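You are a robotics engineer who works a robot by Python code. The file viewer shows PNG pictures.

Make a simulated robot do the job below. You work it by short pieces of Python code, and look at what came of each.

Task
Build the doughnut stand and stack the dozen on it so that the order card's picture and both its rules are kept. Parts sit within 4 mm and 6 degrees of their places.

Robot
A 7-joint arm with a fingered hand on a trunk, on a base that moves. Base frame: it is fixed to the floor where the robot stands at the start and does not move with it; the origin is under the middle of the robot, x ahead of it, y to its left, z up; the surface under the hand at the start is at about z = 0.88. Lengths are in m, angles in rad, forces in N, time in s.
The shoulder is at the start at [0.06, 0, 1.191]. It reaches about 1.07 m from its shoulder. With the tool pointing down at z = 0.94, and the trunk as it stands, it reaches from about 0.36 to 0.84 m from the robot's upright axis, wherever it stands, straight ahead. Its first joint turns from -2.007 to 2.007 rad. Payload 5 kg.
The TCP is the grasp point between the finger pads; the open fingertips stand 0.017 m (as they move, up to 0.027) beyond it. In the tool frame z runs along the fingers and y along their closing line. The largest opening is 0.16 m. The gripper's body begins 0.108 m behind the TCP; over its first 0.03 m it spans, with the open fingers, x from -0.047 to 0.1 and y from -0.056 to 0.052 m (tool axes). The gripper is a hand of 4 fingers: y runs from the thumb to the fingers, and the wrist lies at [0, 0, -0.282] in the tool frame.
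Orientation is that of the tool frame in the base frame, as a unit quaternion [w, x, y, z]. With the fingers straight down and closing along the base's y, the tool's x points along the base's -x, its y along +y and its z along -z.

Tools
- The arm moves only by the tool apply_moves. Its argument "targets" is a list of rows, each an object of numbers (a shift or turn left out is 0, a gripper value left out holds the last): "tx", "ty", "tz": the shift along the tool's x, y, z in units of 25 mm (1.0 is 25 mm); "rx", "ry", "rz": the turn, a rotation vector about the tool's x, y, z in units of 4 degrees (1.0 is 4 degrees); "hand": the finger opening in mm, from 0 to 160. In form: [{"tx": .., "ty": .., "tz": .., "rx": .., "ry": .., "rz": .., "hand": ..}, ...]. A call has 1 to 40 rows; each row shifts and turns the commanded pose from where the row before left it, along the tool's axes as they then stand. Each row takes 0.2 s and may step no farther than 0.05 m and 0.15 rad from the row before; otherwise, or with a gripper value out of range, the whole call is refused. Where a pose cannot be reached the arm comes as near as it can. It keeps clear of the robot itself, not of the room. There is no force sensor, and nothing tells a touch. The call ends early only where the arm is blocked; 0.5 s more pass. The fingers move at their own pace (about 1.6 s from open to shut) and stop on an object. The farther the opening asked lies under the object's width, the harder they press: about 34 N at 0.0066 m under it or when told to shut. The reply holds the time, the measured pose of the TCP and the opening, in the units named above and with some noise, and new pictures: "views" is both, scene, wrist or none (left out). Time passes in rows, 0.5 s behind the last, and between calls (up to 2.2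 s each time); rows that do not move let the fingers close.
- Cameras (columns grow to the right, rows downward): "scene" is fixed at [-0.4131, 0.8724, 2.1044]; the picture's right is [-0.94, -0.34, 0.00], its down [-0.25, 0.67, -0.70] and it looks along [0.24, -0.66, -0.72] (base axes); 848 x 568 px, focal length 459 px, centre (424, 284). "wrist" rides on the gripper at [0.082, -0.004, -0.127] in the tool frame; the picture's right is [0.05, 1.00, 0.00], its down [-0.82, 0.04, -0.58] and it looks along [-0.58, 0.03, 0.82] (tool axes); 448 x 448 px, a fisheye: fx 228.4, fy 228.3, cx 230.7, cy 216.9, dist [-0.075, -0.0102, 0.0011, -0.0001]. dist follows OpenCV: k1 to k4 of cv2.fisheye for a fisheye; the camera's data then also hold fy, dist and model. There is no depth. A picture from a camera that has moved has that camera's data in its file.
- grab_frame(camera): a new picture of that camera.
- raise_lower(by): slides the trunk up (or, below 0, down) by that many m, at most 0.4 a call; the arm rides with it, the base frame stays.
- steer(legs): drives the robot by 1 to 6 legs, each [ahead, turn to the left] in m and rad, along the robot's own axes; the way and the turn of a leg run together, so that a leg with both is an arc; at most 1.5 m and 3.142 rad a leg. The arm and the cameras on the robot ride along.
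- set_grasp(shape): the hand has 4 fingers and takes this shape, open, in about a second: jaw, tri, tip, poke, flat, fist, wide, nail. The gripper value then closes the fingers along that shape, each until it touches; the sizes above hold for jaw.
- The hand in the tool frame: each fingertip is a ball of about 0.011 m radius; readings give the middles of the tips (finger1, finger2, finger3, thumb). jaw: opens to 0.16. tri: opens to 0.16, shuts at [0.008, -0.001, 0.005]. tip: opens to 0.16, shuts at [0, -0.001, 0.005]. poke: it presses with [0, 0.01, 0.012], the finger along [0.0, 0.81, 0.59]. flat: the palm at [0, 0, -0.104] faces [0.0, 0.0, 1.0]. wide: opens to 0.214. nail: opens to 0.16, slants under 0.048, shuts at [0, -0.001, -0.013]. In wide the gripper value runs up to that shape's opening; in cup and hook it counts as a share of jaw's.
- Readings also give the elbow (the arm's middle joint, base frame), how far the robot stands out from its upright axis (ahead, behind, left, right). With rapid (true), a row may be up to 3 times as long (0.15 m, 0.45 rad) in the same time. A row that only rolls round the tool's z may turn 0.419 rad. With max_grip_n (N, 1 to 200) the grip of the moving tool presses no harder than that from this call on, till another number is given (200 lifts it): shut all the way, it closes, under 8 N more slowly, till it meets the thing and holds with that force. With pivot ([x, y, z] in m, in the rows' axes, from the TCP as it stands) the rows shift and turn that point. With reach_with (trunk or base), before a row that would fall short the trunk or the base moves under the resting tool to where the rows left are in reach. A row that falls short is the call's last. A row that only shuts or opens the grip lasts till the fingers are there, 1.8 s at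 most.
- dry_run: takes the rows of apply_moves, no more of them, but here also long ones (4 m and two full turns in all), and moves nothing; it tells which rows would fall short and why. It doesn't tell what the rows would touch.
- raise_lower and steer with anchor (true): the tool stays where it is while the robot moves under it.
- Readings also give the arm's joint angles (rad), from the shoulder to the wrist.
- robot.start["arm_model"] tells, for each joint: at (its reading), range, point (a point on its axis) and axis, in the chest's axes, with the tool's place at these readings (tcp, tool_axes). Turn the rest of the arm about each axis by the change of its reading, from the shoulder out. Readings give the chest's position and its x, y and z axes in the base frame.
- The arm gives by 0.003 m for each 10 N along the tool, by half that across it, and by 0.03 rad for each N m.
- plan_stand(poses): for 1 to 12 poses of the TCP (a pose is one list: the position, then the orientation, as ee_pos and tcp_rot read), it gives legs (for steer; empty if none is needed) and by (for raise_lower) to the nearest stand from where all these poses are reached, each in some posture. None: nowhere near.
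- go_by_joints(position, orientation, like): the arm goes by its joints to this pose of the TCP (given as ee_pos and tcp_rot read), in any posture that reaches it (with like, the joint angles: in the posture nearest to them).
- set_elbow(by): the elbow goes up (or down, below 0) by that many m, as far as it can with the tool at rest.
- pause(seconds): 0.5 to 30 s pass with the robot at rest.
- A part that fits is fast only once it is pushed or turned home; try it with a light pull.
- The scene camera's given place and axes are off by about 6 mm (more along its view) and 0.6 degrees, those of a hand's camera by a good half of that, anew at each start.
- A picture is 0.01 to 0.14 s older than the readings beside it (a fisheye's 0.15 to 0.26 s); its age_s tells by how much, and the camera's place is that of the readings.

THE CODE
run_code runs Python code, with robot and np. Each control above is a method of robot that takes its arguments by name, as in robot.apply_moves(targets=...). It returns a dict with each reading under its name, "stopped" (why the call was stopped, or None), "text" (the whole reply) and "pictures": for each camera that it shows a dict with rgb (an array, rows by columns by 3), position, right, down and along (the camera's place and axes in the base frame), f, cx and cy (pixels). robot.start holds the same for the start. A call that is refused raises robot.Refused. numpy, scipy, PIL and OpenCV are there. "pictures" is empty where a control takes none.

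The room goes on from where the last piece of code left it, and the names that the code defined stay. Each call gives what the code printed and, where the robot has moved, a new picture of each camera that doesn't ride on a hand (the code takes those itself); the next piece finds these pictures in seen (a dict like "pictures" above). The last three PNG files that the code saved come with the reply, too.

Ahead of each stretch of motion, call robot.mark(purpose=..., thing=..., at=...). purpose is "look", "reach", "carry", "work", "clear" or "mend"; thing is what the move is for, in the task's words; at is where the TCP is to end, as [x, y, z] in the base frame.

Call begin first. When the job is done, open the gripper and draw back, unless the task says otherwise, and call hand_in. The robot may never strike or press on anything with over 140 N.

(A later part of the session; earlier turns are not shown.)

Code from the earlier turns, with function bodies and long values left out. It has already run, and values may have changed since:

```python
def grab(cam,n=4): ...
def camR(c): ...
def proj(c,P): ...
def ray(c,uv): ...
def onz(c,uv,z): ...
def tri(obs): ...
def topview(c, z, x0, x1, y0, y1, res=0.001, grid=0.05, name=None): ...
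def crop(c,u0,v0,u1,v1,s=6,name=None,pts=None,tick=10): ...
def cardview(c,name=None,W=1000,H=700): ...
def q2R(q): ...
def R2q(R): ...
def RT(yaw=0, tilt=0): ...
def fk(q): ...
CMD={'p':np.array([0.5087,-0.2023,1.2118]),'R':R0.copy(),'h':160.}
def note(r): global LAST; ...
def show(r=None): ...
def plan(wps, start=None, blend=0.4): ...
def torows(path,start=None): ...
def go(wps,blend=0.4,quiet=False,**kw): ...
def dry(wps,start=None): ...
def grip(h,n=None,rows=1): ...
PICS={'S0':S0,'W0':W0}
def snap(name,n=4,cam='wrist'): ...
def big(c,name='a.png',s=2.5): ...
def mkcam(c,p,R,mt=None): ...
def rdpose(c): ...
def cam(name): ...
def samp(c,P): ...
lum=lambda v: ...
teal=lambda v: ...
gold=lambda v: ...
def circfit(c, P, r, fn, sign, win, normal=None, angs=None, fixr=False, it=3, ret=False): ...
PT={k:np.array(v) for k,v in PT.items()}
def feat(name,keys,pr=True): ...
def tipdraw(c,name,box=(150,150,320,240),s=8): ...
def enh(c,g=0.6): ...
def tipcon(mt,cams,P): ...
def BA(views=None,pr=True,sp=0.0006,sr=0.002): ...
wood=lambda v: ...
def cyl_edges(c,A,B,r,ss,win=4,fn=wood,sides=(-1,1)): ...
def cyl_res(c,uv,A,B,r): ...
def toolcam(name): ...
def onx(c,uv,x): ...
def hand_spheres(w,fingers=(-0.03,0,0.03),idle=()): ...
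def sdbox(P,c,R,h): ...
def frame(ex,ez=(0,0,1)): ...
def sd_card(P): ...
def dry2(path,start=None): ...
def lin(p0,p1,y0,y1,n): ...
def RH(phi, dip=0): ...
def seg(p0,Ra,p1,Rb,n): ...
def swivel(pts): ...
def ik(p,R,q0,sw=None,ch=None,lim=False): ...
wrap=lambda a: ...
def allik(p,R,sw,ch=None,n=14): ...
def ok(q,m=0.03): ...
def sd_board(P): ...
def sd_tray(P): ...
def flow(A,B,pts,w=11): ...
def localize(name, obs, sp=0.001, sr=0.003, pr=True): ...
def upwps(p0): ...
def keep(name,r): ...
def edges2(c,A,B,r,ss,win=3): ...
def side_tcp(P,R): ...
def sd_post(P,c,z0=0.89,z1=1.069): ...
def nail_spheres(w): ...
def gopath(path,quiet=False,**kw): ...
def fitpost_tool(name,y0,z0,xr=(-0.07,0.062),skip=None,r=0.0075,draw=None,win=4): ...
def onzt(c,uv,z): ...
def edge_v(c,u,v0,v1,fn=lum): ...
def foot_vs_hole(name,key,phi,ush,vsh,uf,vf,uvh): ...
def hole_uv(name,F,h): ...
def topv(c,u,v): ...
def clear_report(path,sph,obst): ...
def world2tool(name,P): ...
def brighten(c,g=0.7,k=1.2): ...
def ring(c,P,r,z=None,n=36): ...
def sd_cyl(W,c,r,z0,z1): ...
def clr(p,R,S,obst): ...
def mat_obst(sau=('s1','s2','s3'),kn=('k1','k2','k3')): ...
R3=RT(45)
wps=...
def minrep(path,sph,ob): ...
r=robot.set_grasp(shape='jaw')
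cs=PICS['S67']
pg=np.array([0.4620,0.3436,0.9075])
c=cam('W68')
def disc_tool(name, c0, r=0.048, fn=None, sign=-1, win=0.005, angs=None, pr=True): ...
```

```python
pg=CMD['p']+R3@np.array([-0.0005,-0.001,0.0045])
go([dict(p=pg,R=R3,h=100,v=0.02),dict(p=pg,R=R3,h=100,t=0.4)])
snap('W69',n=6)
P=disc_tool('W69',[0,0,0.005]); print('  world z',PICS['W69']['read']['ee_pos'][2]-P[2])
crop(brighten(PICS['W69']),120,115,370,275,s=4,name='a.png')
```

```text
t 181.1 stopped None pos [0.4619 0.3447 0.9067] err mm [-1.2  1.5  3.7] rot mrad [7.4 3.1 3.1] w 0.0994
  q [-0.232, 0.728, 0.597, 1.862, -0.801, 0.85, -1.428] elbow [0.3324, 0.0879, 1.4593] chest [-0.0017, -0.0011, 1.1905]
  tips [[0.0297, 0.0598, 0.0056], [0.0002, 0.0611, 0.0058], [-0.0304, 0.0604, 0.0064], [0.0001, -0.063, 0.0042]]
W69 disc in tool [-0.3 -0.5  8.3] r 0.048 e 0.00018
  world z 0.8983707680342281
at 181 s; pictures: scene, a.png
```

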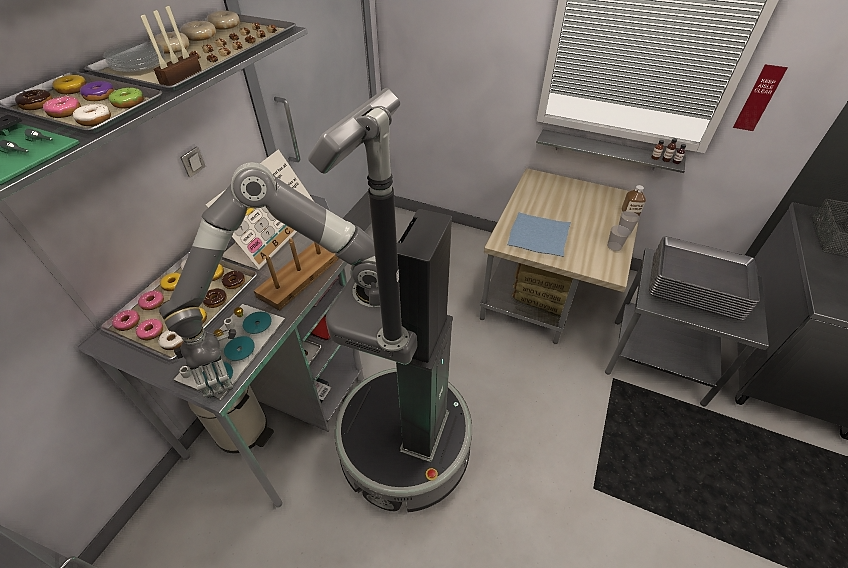

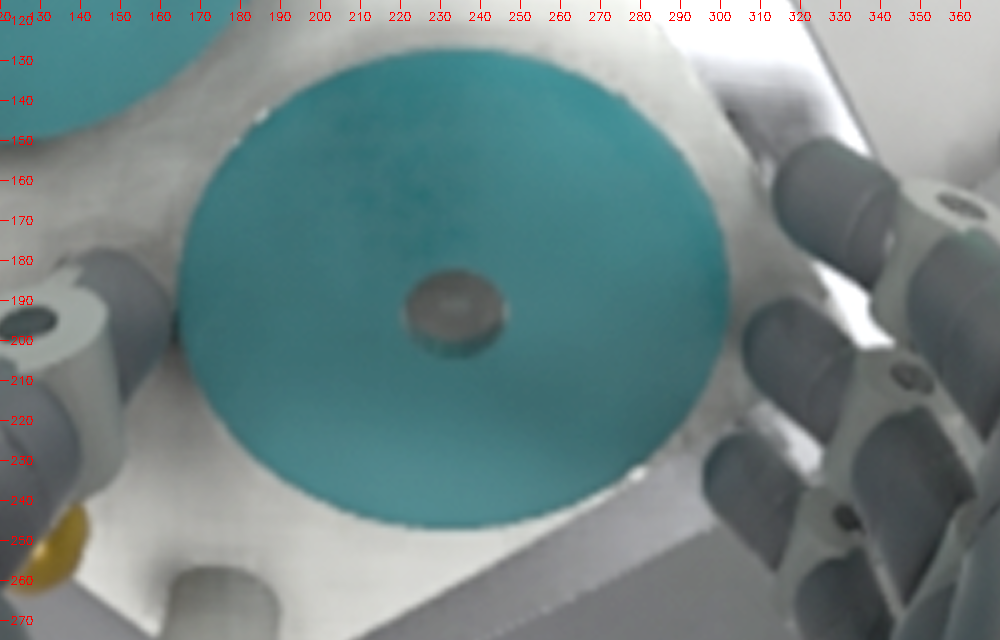

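```python
pg=CMD['p']+[0,0,0.003]
go([dict(p=pg,R=R3,h=100,t=0.2),dict(p=pg,R=R3,h=100,t=0.2)],quiet=True,max_grip_n=5) if False else None
rows=[dict(tz=-0.003/0.025,hand=100),dict(hand=0)]+[dict(tx=0)]*3
r=robot.apply_moves(targets=rows,max_grip_n=5); CMD['p']=pg; CMD['h']=0; note(r); show(r)
snap('W70',n=6)
P=disc_tool('W70',[0,0,0.008]); print('  world z',PICS['W70']['read']['ee_pos'][2]-P[2])
crop(brighten(PICS['W70']),120,115,370,275,s=4,name='a.png')
```

```text
t 182.6 stopped None pos [0.4621 0.3442 0.907 ] err mm [-1.  1.  1.] rot mrad [4.8 4.1 3.1] w 0.0871
  q [-0.232, 0.724, 0.595, 1.862, -0.801, 0.85, -1.428] elbow [0.3287, 0.085, 1.4599] chest [-0.0014, -0.0007, 1.1905]
  tips [[0.0304, 0.0546, 0.0059], [0.0005, 0.0548, 0.0062], [-0.0303, 0.0466, 0.0064], [0.0001, -0.0593, 0.0038]]
W70 disc in tool [-0.5 -0.5  8.7] r 0.048 e 0.00014
  world z 0.8982781192638147
at 183 s; pictures: scene, a.png
```

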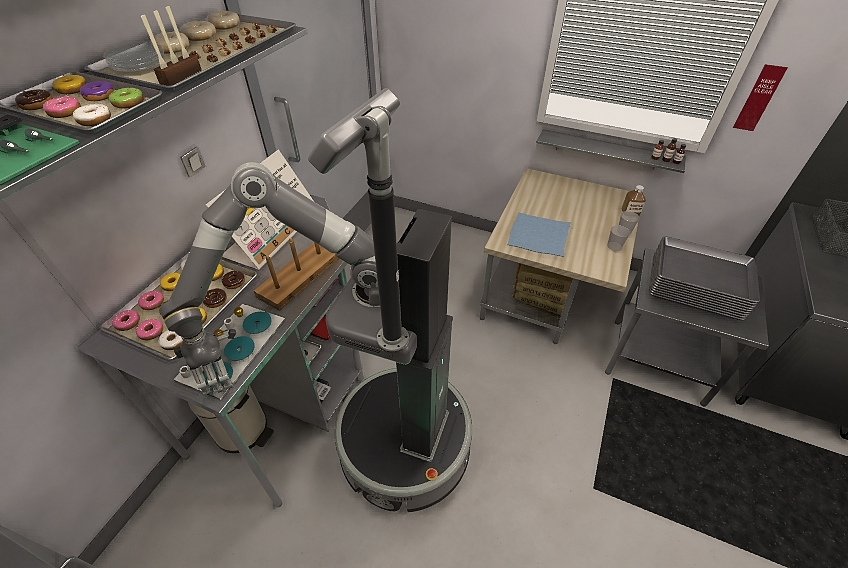

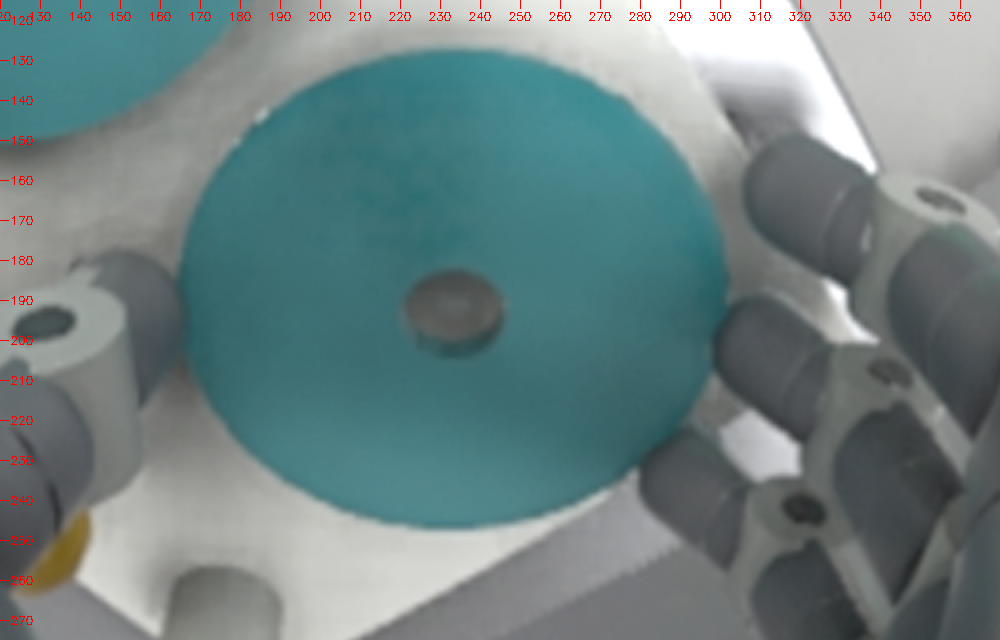

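```python
robot.mark(purpose='carry',thing='saucer to post C',at=[float(PT['hC'][0]),float(PT['hC'][1]),0.97])
pl=CMD['p']+[0,0,0.007]
go([dict(p=pl,R=R3,h=0,v=0.02),dict(p=pl,R=R3,h=0,t=0.2)])
for i in range(3):
    n='W71_%d'%i
    r=robot.grab_frame(camera='wrist'); keep(n,r) if False else None
    snap(n,n=2)
    P=disc_tool(n,[0,0,0.009]); print('  t',PICS[n]['read']['time_s'],' world z',PICS[n]['read']['ee_pos'][2]-P[2])
crop(brighten(PICS[n]),120,115,370,275,s=4,name='a.png')
```

```text
t 183.8 stopped None pos [0.4636 0.3434 0.9133] err mm [0.5 0.2 0.3] rot mrad [ 2.6 -1.1  0.5] w 0.0835
  q [-0.23, 0.714, 0.599, 1.862, -0.801, 0.864, -1.433] elbow [0.3274, 0.082, 1.4634] chest [-0.0011, -0.0007, 1.1904]
  tips [[0.03, 0.0509, 0.0067], [0.0005, 0.0548, 0.0062], [-0.0299, 0.0449, 0.0062], [-0.0005, -0.0578, 0.0044]]
W71_0 disc in tool [-0.4 -0.4  9.4] r 0.048 e 0.00021
  t 183.8  world z 0.9039224821434704
W71_1 disc in tool [-0.4 -0.4  9.4] r 0.048 e 0.00021
  t 183.8  world z 0.9039026020954992
W71_2 disc in tool [-0.4 -0.4  9.4] r 0.048 e 0.00019
  t 183.8  world z 0.9039131988623759
at 184 s; pictures: scene, a.png
```

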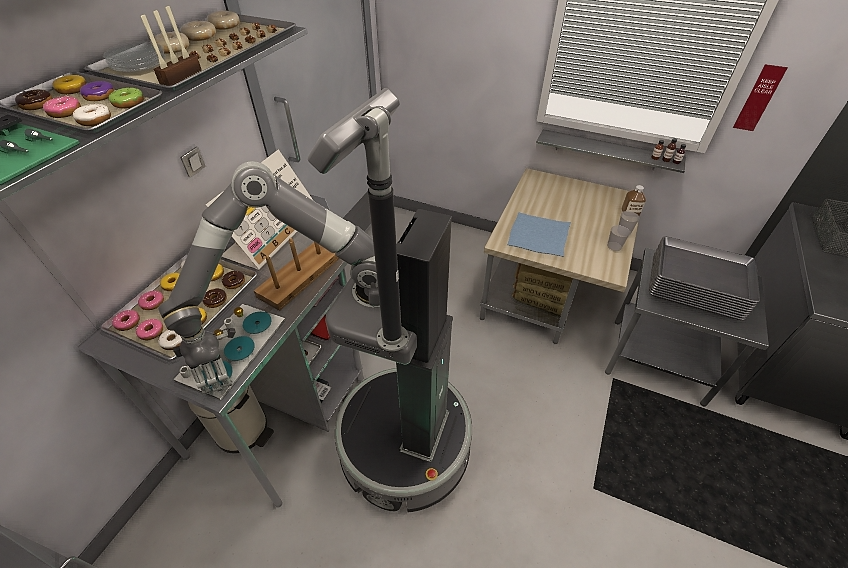

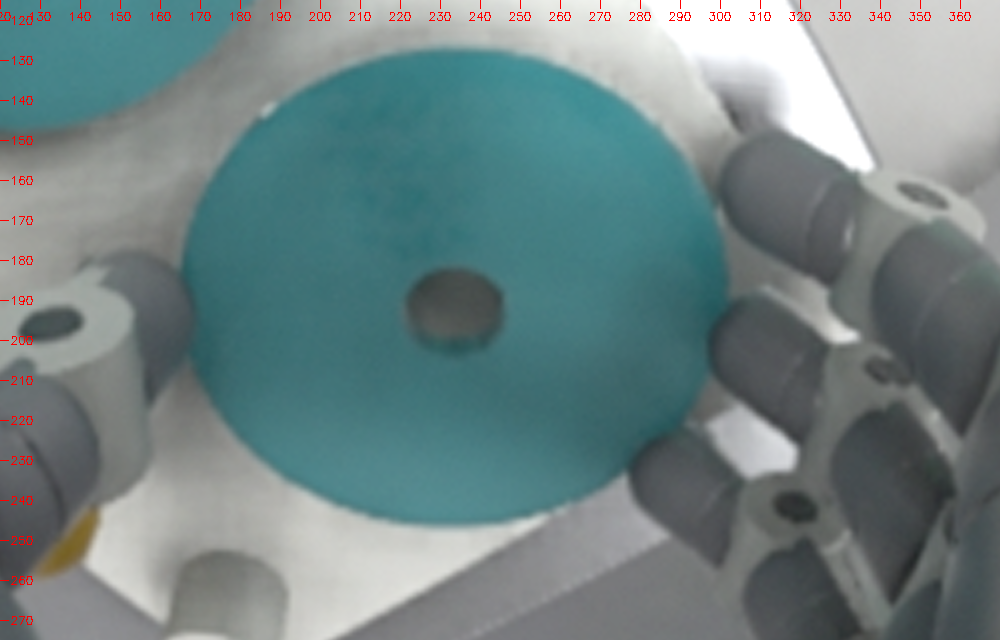

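```python
for i in range(2):
    r=robot.pause(seconds=1.5); note(r); show(r)
    n='W72_%d'%i; snap(n,n=3)
    P=disc_tool(n,[0,0,0.009]); print('  t',PICS[n]['read']['time_s'],' world z',PICS[n]['read']['ee_pos'][2]-P[2])
crop(brighten(PICS[n]),120,115,370,275,s=4,name='a.png')
```

```text
t 185.3 stopped None pos [0.4635 0.3435 0.9131] err mm [0.4 0.3 0.1] rot mrad [ 2.6 -1.1  0.5] w 0.0835
  q [-0.232, 0.716, 0.597, 1.862, -0.801, 0.864, -1.433] elbow [0.3274, 0.082, 1.4634] chest [-0.0011, -0.0007, 1.1905]
  tips [[0.03, 0.0509, 0.0067], [0.0005, 0.0548, 0.0062], [-0.0299, 0.0449, 0.0062], [-0.0005, -0.0578, 0.0044]]
W72_0 disc in tool [-0.4 -0.4  9.4] r 0.048 e 0.0002
  t 185.3  world z 0.9037194606638697
t 186.8 stopped None pos [0.4635 0.3435 0.9131] err mm [0.4 0.3 0.1] rot mrad [ 2.6 -1.1  0.5] w 0.0835
  q [-0.232, 0.716, 0.597, 1.862, -0.801, 0.864, -1.433] elbow [0.3274, 0.082, 1.4634] chest [-0.0011, -0.0007, 1.1905]
  tips [[0.03, 0.0509, 0.0067], [0.0005, 0.0548, 0.0062], [-0.0299, 0.0449, 0.0062], [-0.0005, -0.0578, 0.0044]]
W72_1 disc in tool [-0.5 -0.4  9.4] r 0.048 e 0.00018
  t 186.8  world z 0.9037085067617918
at 187 s; pictures: scene, a.png
```

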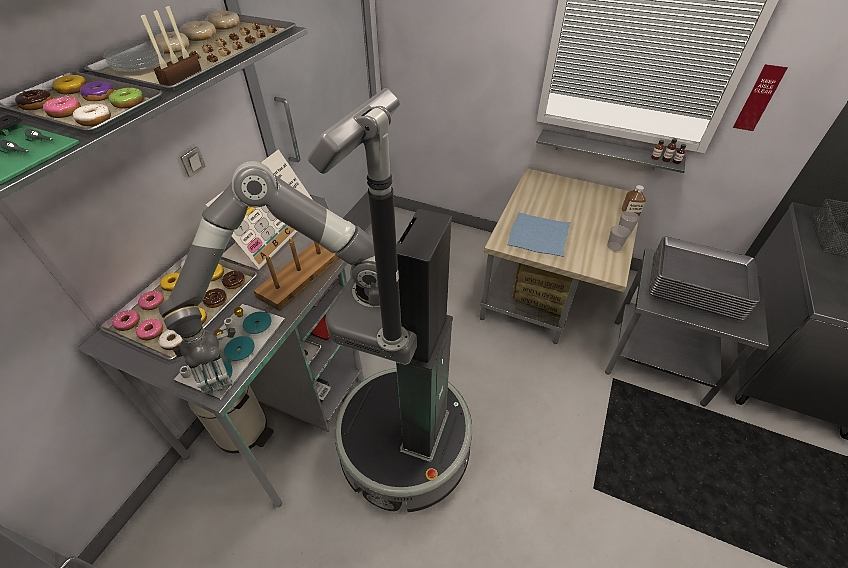

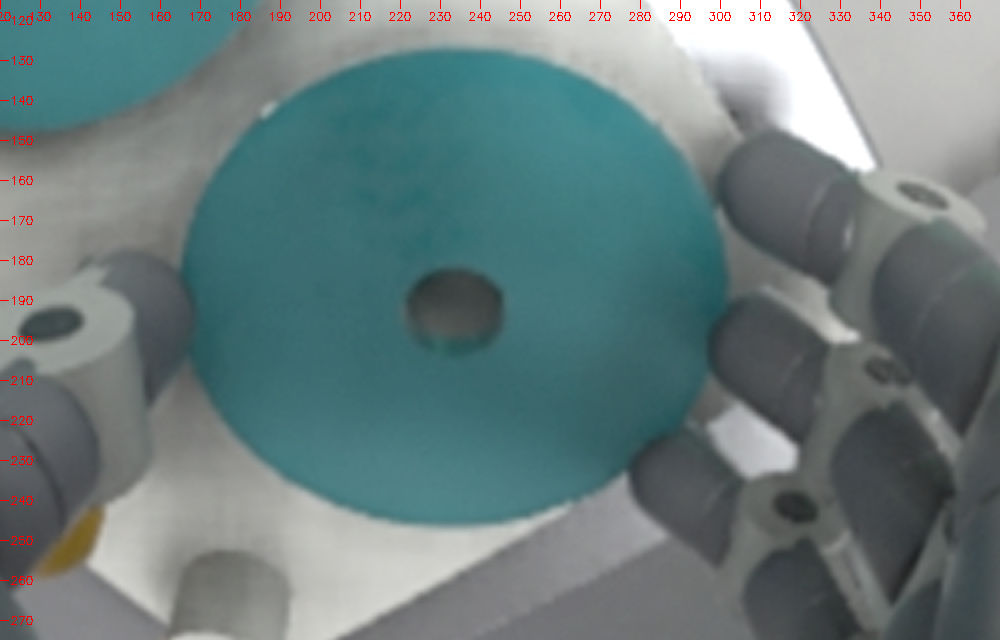

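```python
def samp(im,uv):
    from scipy.ndimage import map_coordinates
    uv=np.atleast_2d(uv)
    return np.stack([map_coordinates(im[...,k].astype(float),[uv[:,1],uv[:,0]],order=1) for k in range(3)],1)
cS=dict(cam('S0')); cS['rgb']=PICS['S67']['rgb']
for k in 'ABC':
    h=PT['h'+k]; print(k,proj(cS,h),proj(cS,[h[0],h[1],1.0665]), proj(cam('W66'),h),proj(cam('W66'),[h[0],h[1],1.0665]))
pts=[proj(cS,[PT['h'+k][0],PT['h'+k][1],z]) for k in 'ABC' for z in np.linspace(0.915,1.0665,6)]
crop(brighten(cS,0.7,1.1),255,228,325,295,s=15,name='a.png',pts=pts,tick=5)
c=cam('W66')
pts=[proj(c,[PT['h'+k][0],PT['h'+k][1],z]) for k in 'ABC' for z in np.linspace(0.915,1.0665,6)]
crop(brighten(c),205,65,335,305,s=5,name='b.png',pts=pts)
```

```text
A [277.2517 286.7851] [266.9235 255.5194] [228.3541 286.3649] [245.4436  77.0321]
B [298.5612 269.0149] [290.0835 237.8402] [278.321  220.6317] [300.5067  86.494 ]
C [318.3822 252.5088] [311.5156 221.5079] [302.6839 185.8563] [319.1026  91.2915]
at 187 s; pictures: a.png, b.png
```

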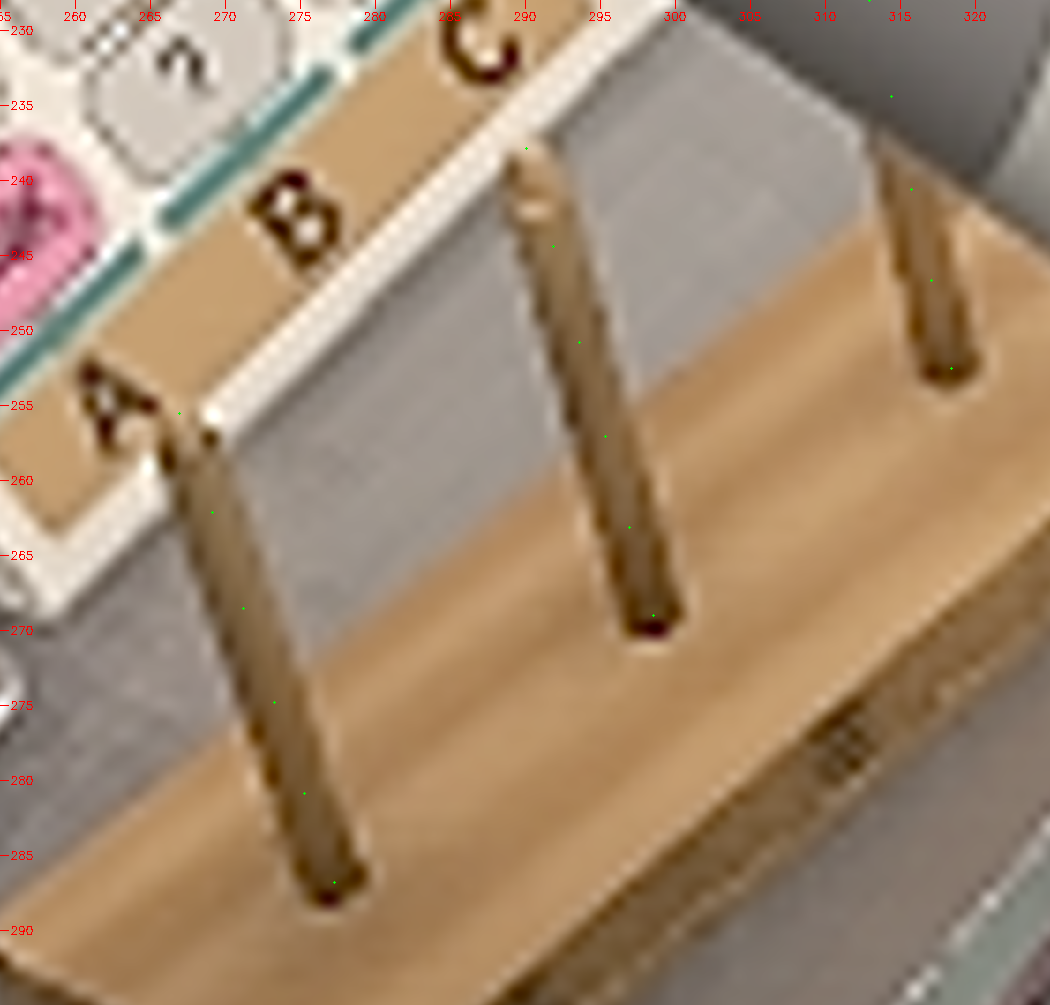

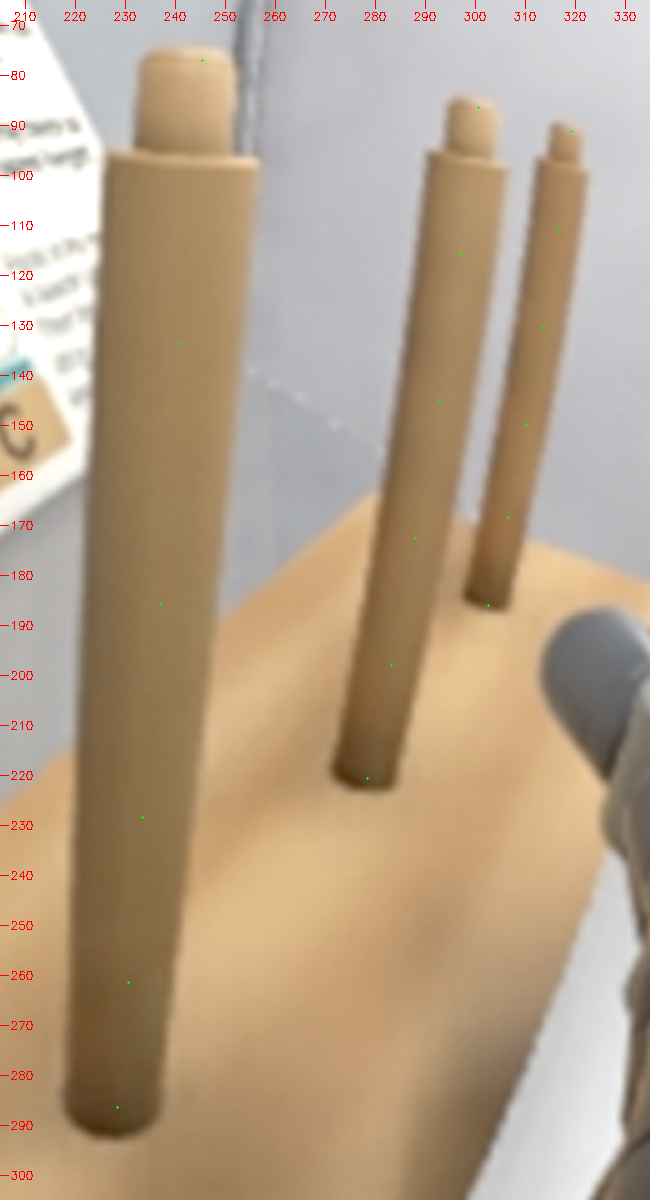

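```python
def sau_spheres(w,z=0.013):
    S=hand_spheres(w)
    ex=[[r*np.cos(t),r*np.sin(t),z,0.005] for r in (0.043,0.03,0.017) for t in np.linspace(0,2*np.pi,24,endpoint=False)]
    return np.vstack([S,ex])
TOP={k:np.array([PT['h'+k][0]+0.0007,PT['h'+k][1]-0.0002,1.0668]) for k in 'ABC'}
Rp=RT(25)
pc=CMD['p'].copy()
off=Rp@np.array([-0.0005,-0.0004,0])
ov=TOP['A']-off; ov[2]=1.091
robot.mark(purpose='carry',thing='saucer to post A',at=[float(ov[0]),float(ov[1]),0.975])
wps=[dict(p=pc+[0,0,0.02],R=R3,h=0,v=0.06),
     dict(p=pc+[0.002,-0.03,0.085],R=R3,h=0,v=0.13),
     dict(p=np.array([0.474,0.09,1.112]),R=RT(32),h=0,v=0.17),
     dict(p=ov+[0,0.01,0.016],R=Rp,h=0,v=0.13),
     dict(p=ov,R=Rp,h=0,v=0.05),dict(p=ov,R=Rp,h=0,t=0.4)]
path=plan(wps)
ob=mat_obst(('s1','s2')); ob['card']=sd_card
minrep(path,lambda w:sau_spheres(0.096),ob)
go(wps)
snap('W73',n=6)
P=disc_tool('W73',[0,0,0.009])
big(PICS['W73'],'a.png',2)
ct=toolcam('W73')
crop(brighten(PICS['W73']),212,172,256,216,s=20,name='b.png',tick=2)
```

```text
23 rows; {'pA': (8, 20), 's2': (15, 0), 'k3': (22, 0), 'cup2': (27, 0), 'cup3': (34, 0), 'pB': (55, 20), 'k2': (66, 0)}
t 191.5 stopped None pos [ 0.4785 -0.0345  1.0914] err mm [-0.2 -0.2  0.4] rot mrad [-2.4  1.5  3.2] w 0.0837
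  q [0.579, 0.119, 0.529, 2.096, -0.379, 1.11, -2.318] elbow [0.1373, -0.024, 1.5715] chest [-0.0011, -0.0008, 1.1905]
  tips [[0.0299, 0.05, 0.0067], [0.0005, 0.0548, 0.0062], [-0.0299, 0.0449, 0.0062], [-0.0005, -0.0578, 0.0044]]
Traceback (most recent call last):
  File "code113", line 21, in <module>
    P=disc_tool('W73',[0,0,0.009])
  File "code107", line 8, in disc_tool
    Q,rr,e=circfit(ct,P,r,fn,sign,win,angs=angs)[:3]
           ~~~~~~~^^^^^^^^^^^^^^^^^^^^^^^^^^^^^^
  File "code10", line 28, in circfit
    v=fn(samp(c,P+D[:,None,:]*rr[None,:,None])); g=sign*gaussian_filter1d(v,4,axis=1,order=1,mode='nearest')
         ~~~~^^^^^^^^^^^^^^^^^^^^^^^^^^^^^^^^^
  File "code112", line 4, in samp
    return np.stack([map_coordinates(im[...,k].astype(float),[uv[:,1],uv[:,0]],order=1) for k in range(3)],1)
                                     ~~^^^^^^^
KeyError: (Ellipsis, 0)
at 192 s; pictures: scene
```

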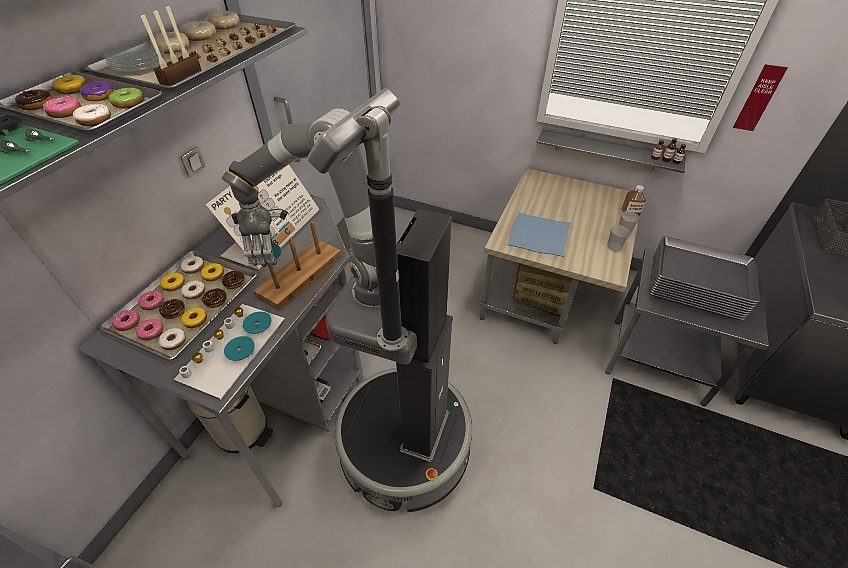

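```python
from scipy.ndimage import map_coordinates
def samp(c,P):
    P=np.asarray(P,float); sh=P.shape[:-1]
    uv=np.asarray(proj(c,P.reshape(-1,3))).reshape(-1,2)
    im=c['rgb']
    out=np.stack([map_coordinates(im[...,k].astype(float),[uv[:,1],uv[:,0]],order=1,mode='nearest') for k in range(3)],1)
    return out.reshape(sh+(3,))
P=disc_tool('W72_1',[0,0,0.009])
P=disc_tool('W73',[0,0,0.009])
big(PICS['W73'],'a.png',2)
c=cam('W73')
crop(brighten(PICS['W73']),212,172,256,216,s=20,name='b.png',tick=2,pts=ring(c,TOP['A'],0.0045,n=16)+ring(c,TOP['A'],0.0075,z=1.0548,n=24))
```

```text
W72_1 disc in tool [-0.5 -0.4  9.4] r 0.048 e 0.00018
W73 disc in tool [-0.2 -0.6  9. ] r 0.048 e 0.00027
at 192 s; pictures: a.png, b.png
```

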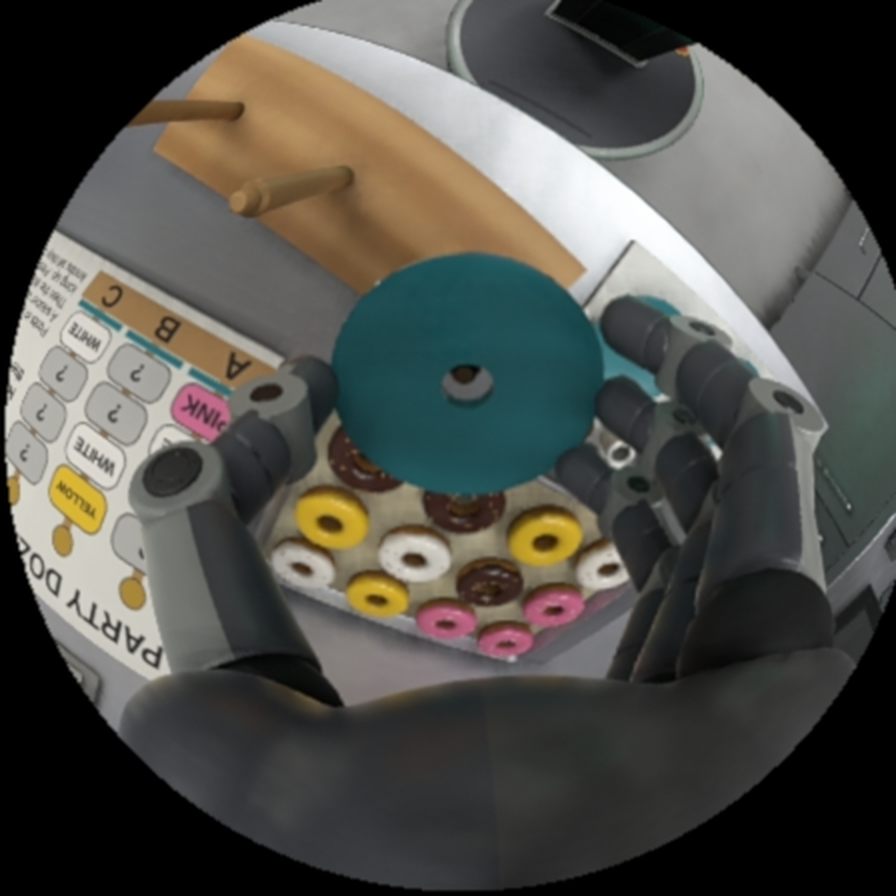

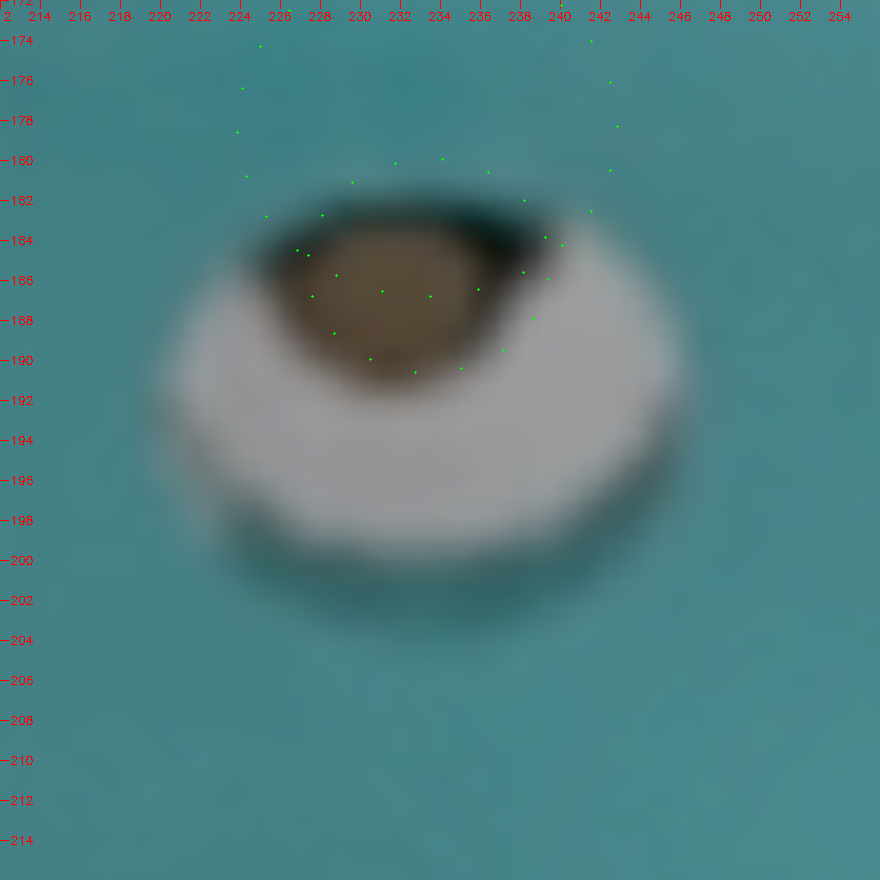

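```python
ct=toolcam('W73')
zt=PICS['W73']['read']['ee_pos'][2]-1.0668
T=onzt(ct,(231.6,186.4),zt) if False else None
def onplane_tool(name,uv,z):
    ct=toolcam(name); o=np.array(ct['position']); d=np.asarray(ray(ct,uv)).reshape(3)
    return o+d*(z-o[2])/d[2]
T=onplane_tool('W73',(231.6,186.4),zt); H=onplane_tool('W73',(233.2,193.0),0.0092)
print(T,H)
dl=np.array([T[0]-(-0.0003),T[1]-(-0.0005),0]); print(dl)
p1=CMD['p']+Rp@dl
go([dict(p=p1-[0,0,0.006],R=Rp,h=0,v=0.03),dict(p=np.array([p1[0],p1[1],1.06]),R=Rp,h=0,v=0.035),dict(p=np.array([p1[0],p1[1],1.06]),R=Rp,h=0,t=0.2)])
snap('W74',n=4)
P=disc_tool('W74',[0,0,0.009])
crop(brighten(PICS['W74']),150,115,320,260,s=6,name='b.png')
```

```text
[-0.0018 -0.0016  0.0246] [ 0.0012 -0.0007  0.0092]
[-0.0015 -0.0011  0.    ]
t 193.2 stopped None pos [ 0.4795 -0.0357  1.0594] err mm [-1.  -1.1 -0.6] rot mrad [-1.1 -4.3  3.2] w 0.0837
  q [0.567, 0.169, 0.52, 2.133, -0.379, 1.005, -2.26] elbow [0.1585, -0.0332, 1.5668] chest [-0.0011, -0.0008, 1.1905]
  tips [[0.0299, 0.05, 0.0067], [0.0005, 0.0548, 0.0062], [-0.0299, 0.0449, 0.0062], [-0.0005, -0.0578, 0.0044]]
W74 disc in tool [-0.3 -0.6  8.9] r 0.048 e 0.00021
at 193 s; pictures: scene, b.png
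```

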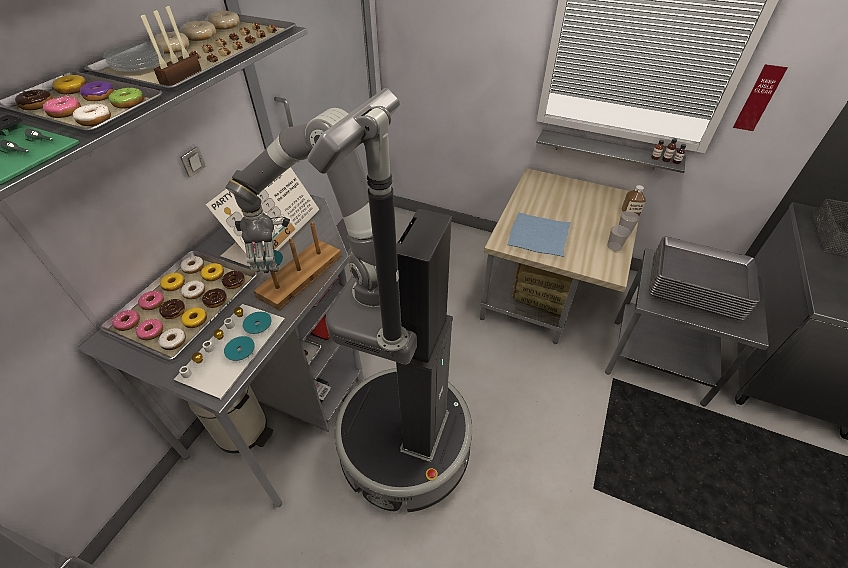

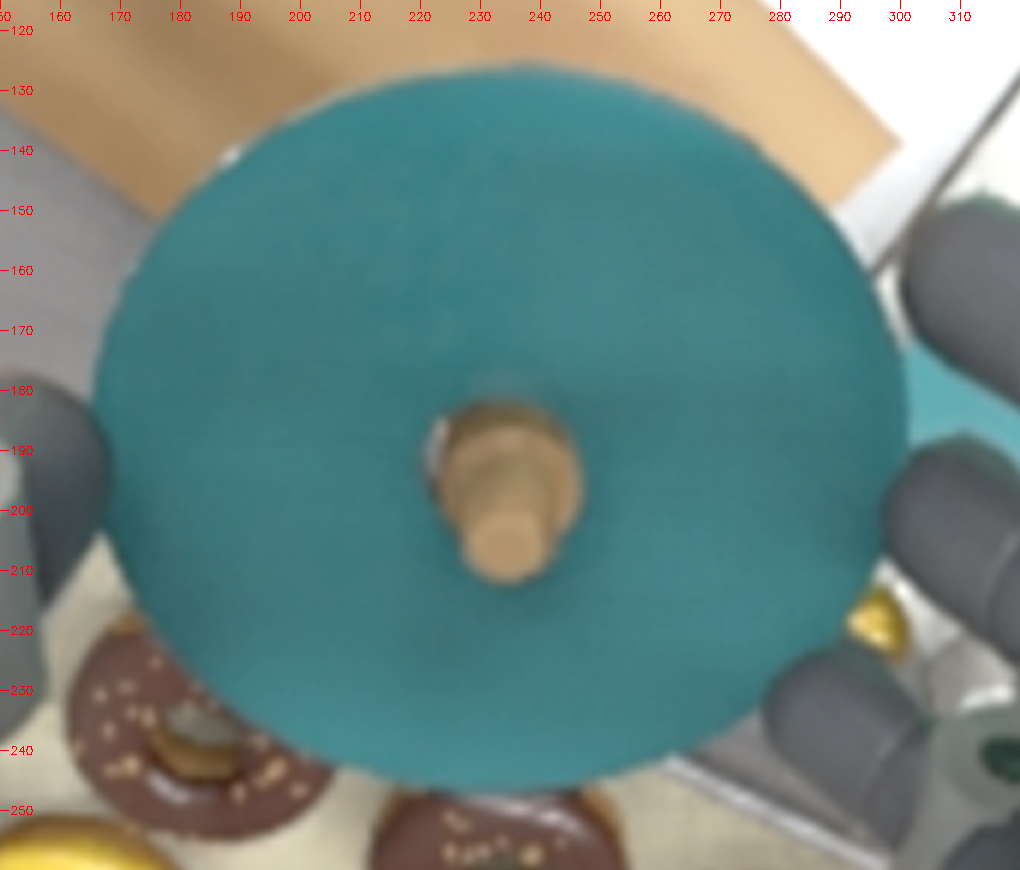

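```python
p1=CMD['p']+Rp@np.array([0.0005,0.0007,0]); p1[2]=0.971
go([dict(p=p1+[0,0,0.012],R=Rp,h=0,v=0.09),dict(p=p1,R=Rp,h=0,v=0.04),dict(p=p1,R=Rp,h=0,t=0.2)])
snap('W75',n=4)
P=disc_tool('W75',[0,0,0.009],angs=np.radians(np.arange(-120,121,5))) if False else None
big(PICS['W75'],'a.png',2)
```

```text
t 195.1 stopped None pos [ 0.4791 -0.0338  0.9711] err mm [-0.7  0.4  0.1] rot mrad [0.  0.  1.2] w 0.0837
  q [0.546, 0.354, 0.518, 2.197, -0.482, 0.757, -2.032] elbow [0.2116, -0.0689, 1.5433] chest [0.0004, -0.0005, 1.1913]
  tips [[0.0299, 0.05, 0.0067], [-0.0007, 0.0543, 0.0059], [-0.0299, 0.0449, 0.0062], [-0.0005, -0.0578, 0.0044]]
at 195 s; pictures: scene, a.png
```

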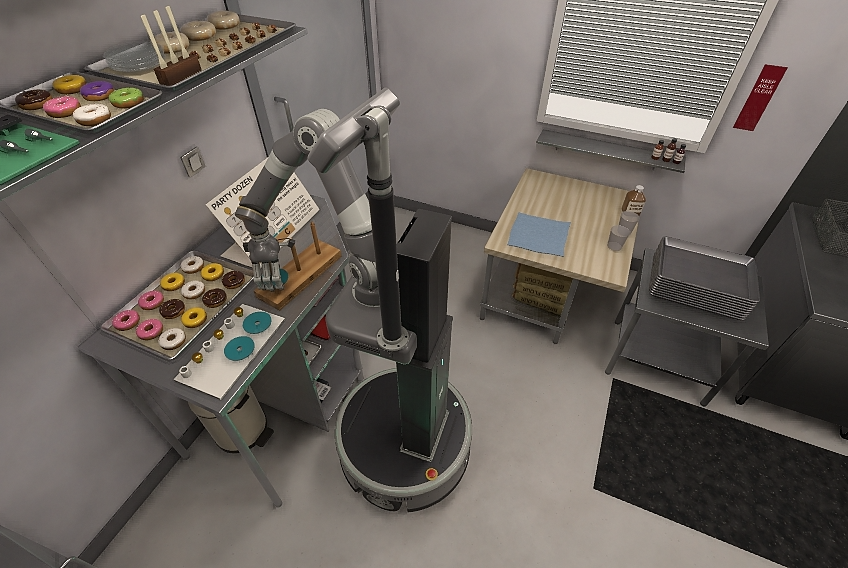

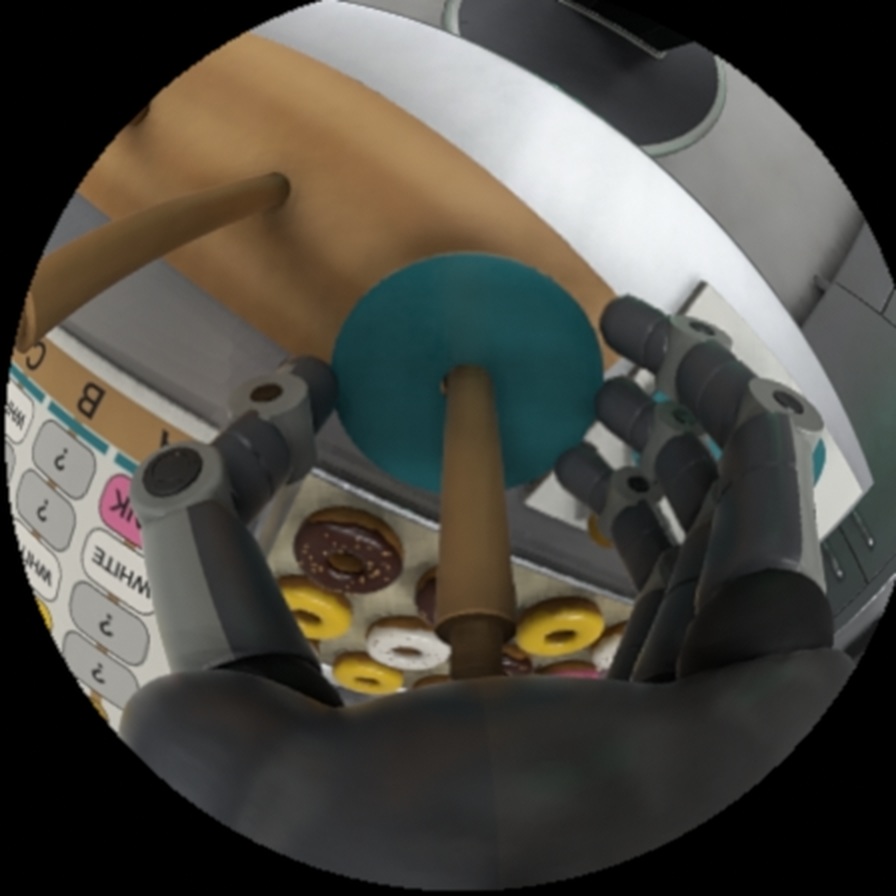

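```python
pc=CMD['p'].copy()
robot.mark(purpose='clear',thing='saucer on post A',at=(pc+[0,0,0.0]).tolist())
go([dict(p=pc,R=Rp,h=108,t=0.2),dict(p=pc,R=Rp,h=108,t=0.4)],blend=0.0)
snap('W76',n=3); big(PICS['W76'],'b.png',2)
R2s=RT(46)
ps=np.array([0.4584,0.2336,0.9085])
wps=[dict(p=pc+[0.006,0.004,0.05],R=Rp,h=108,v=0.16),
     dict(p=pc+[0.02,0.06,0.10],R=RT(28),h=108,v=0.2),
     dict(p=np.array([0.475,0.15,1.02]),R=RT(40),h=108,v=0.22),
     dict(p=ps+[0,0,0.035],R=R2s,h=106,v=0.2),
     dict(p=ps,R=R2s,h=104,v=0.07),dict(p=ps,R=R2s,h=104,t=0.4)]
path=plan(wps)
ob=mat_obst(('s1','s2')); ob['card']=sd_card
minrep(path,hand_spheres,ob)
```

```text
t 196.9 stopped None pos [ 0.4792 -0.0338  0.971 ] err mm [-0.6  0.4  0. ] rot mrad [ 0.4 -2.   1.2] w 0.1059
  q [0.546, 0.354, 0.518, 2.197, -0.483, 0.757, -2.032] elbow [0.2116, -0.0689, 1.5433] chest [0.0004, -0.0005, 1.1913]
  tips [[0.0304, 0.064, 0.0056], [0.0003, 0.0636, 0.0062], [-0.0302, 0.0638, 0.0062], [-0.0005, -0.0657, 0.0044]]
16 rows; {'s2': (4, 13), 'pA': (18, 0), 's1': (18, 13), 'cup1': (20, 13), 'k2': (23, 13), 'pB': (37, 0), 'board': (49, 0)}
at 197 s; pictures: scene, b.png
```

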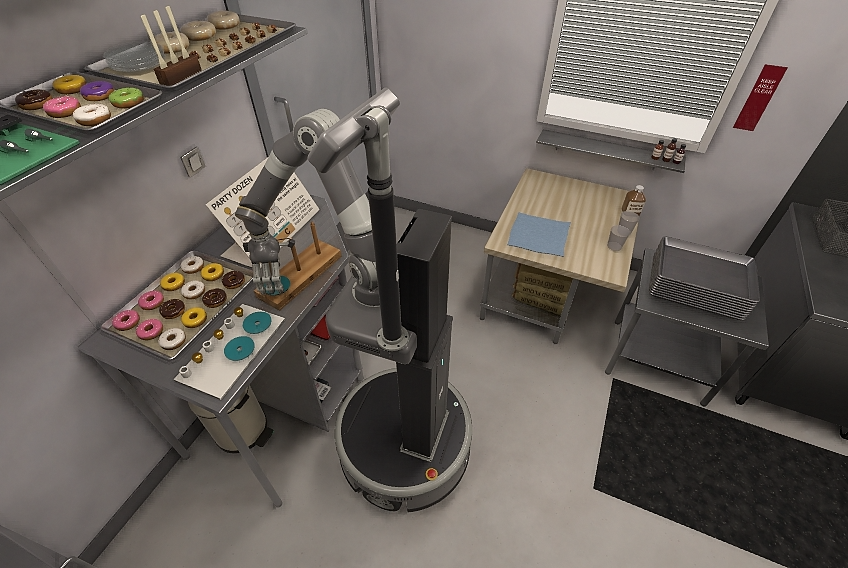

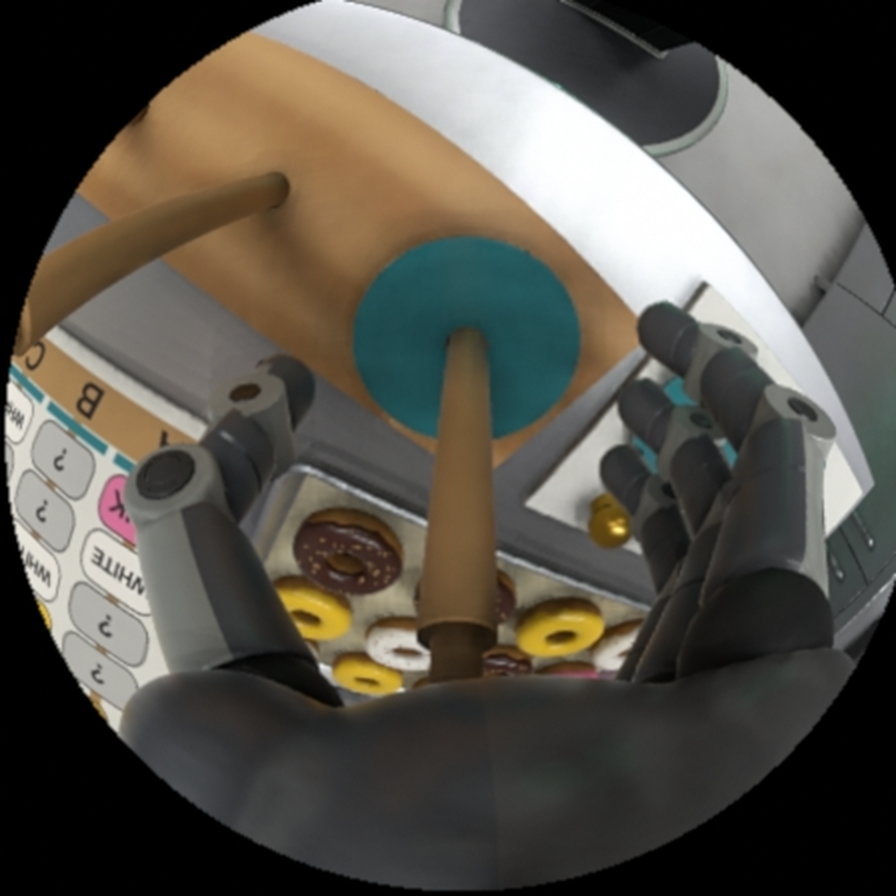

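```python
P=disc_tool('W76',[0,0,0.047],angs=np.radians(np.arange(-150,151,5)) if False else None); print('world z',PICS['W76']['read']['ee_pos'][2]-P[2])
robot.mark(purpose='reach',thing='second saucer',at=[0.4584,0.2336,0.906])
go(wps)
snap('W77',n=4)
P=disc_tool('W77',[0,0,0.0095]); print('world z',PICS['W77']['read']['ee_pos'][2]-P[2])
big(PICS['W77'],'a.png',2)
```

```text
W76 disc in tool [-1.2 -0.5 46.1] r 0.048 e 8e-05
world z 0.9249061667864916
t 200.2 stopped None pos [0.4585 0.2334 0.9089] err mm [ 0.1 -0.2  0.4] rot mrad [-0.3 -4.5 -1.7] w 0.103
  q [-0.049, 0.59, 0.564, 2.089, -0.735, 0.703, -1.552] elbow [0.3009, 0.0344, 1.4945] chest [0.0003, -0.0003, 1.1913]
  tips [[0.0304, 0.062, 0.0065], [-0.0011, 0.0632, 0.0059], [-0.0306, 0.0627, 0.0063], [0.0003, -0.0647, 0.0036]]
W77 disc in tool [-1.1 -0.3  9.5] r 0.048 e 9e-05
world z 0.8994314211998635
at 200 s; pictures: scene, a.png
```

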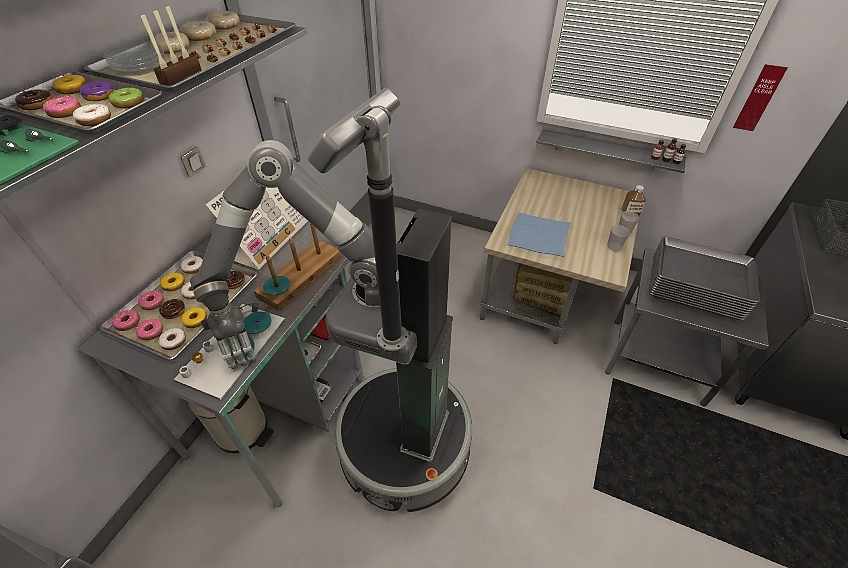

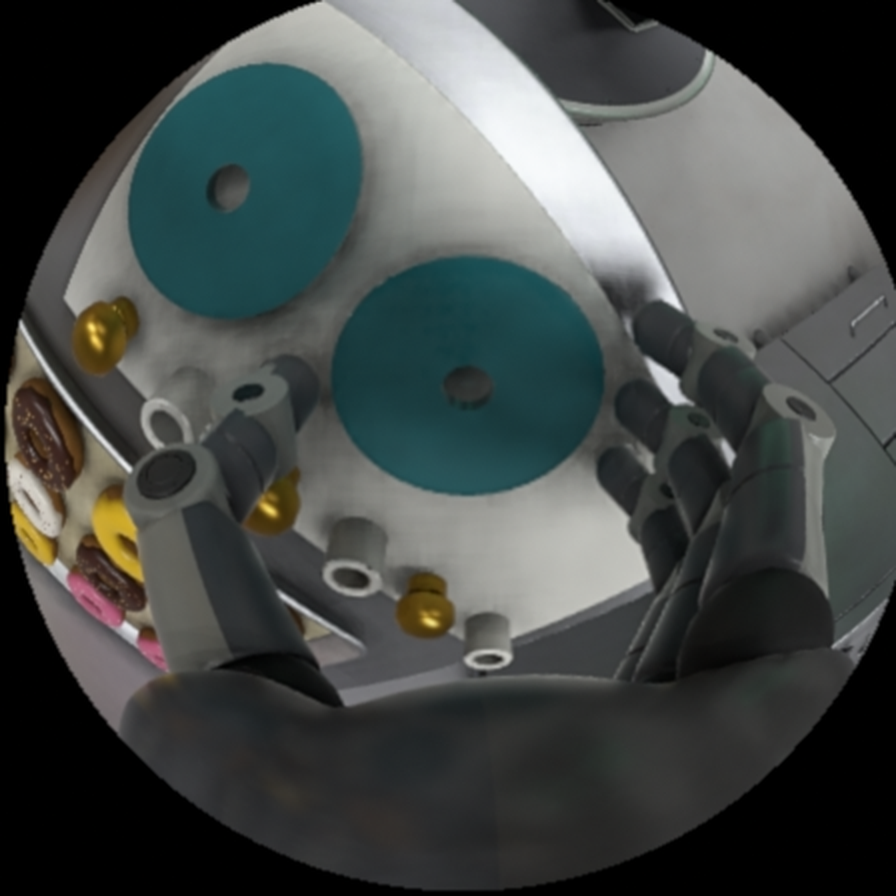

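```python
def close_at(p,R,n=5,hpre=None,rows=3):
    # one row to the grip pose, then shut
    d=CMD['R'].T@(np.array(p)-CMD['p'])/0.025
    rw=[dict(tx=float(d[0]),ty=float(d[1]),tz=float(d[2]),hand=float(hpre if hpre is not None else CMD['h'])),dict(tx=0),dict(hand=0)]+[dict(tx=0)]*rows
    r=robot.apply_moves(targets=rw,max_grip_n=n); CMD['p']=np.array(p,float); CMD['h']=0; note(r); show(r); return r
pg=CMD['p']+R2s@np.array([-0.0008,-0.0003,0.0019])
close_at(pg,R2s,5,hpre=100)
snap('W78',n=2); P=disc_tool('W78',[0,0,0.0085])
robot.mark(purpose='carry',thing='second saucer to post B',at=[float(TOP['B'][0]),float(TOP['B'][1]),0.971])
pl=CMD['p']+[0,0,0.008]
go([dict(p=pl,R=R2s,h=0,v=0.02),dict(p=pl,R=R2s,h=0,t=0.2)])
snap('W79',n=3); P=disc_tool('W79',[0,0,0.009])
crop(brighten(PICS['W79']),120,115,370,275,s=4,name='a.png')
```

```text
t 202.7 stopped None pos [0.4584 0.2341 0.9081] err mm [-0.8  0.1  1.5] rot mrad [ 6.  -4.   0.9] w 0.0868
  q [-0.044, 0.595, 0.567, 2.087, -0.731, 0.698, -1.557] elbow [0.302, 0.0336, 1.4915] chest [0.0001, -0.0004, 1.1913]
  tips [[0.03, 0.055, 0.0057], [-0.0003, 0.0552, 0.006], [-0.03, 0.0456, 0.0063], [0.0002, -0.0598, 0.004]]
W78 disc in tool [ 0.1 -1.2  9.2] r 0.048 e 0.00014
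t 203.8 stopped None pos [0.4584 0.2351 0.9136] err mm [-0.8  1.1 -1. ] rot mrad [-0.3 -4.5 -1.7] w 0.0838
  q [-0.042, 0.581, 0.572, 2.086, -0.728, 0.717, -1.566] elbow [0.2974, 0.0312, 1.4972] chest [0.0003, -0.0003, 1.1912]
  tips [[0.0296, 0.0508, 0.0061], [-0.0001, 0.0542, 0.006], [-0.03, 0.0456, 0.0063], [-0.0006, -0.0578, 0.0034]]
W79 disc in tool [ 0.3 -0.8  9.3] r 0.048 e 0.00014
at 204 s; pictures: scene, a.png
```

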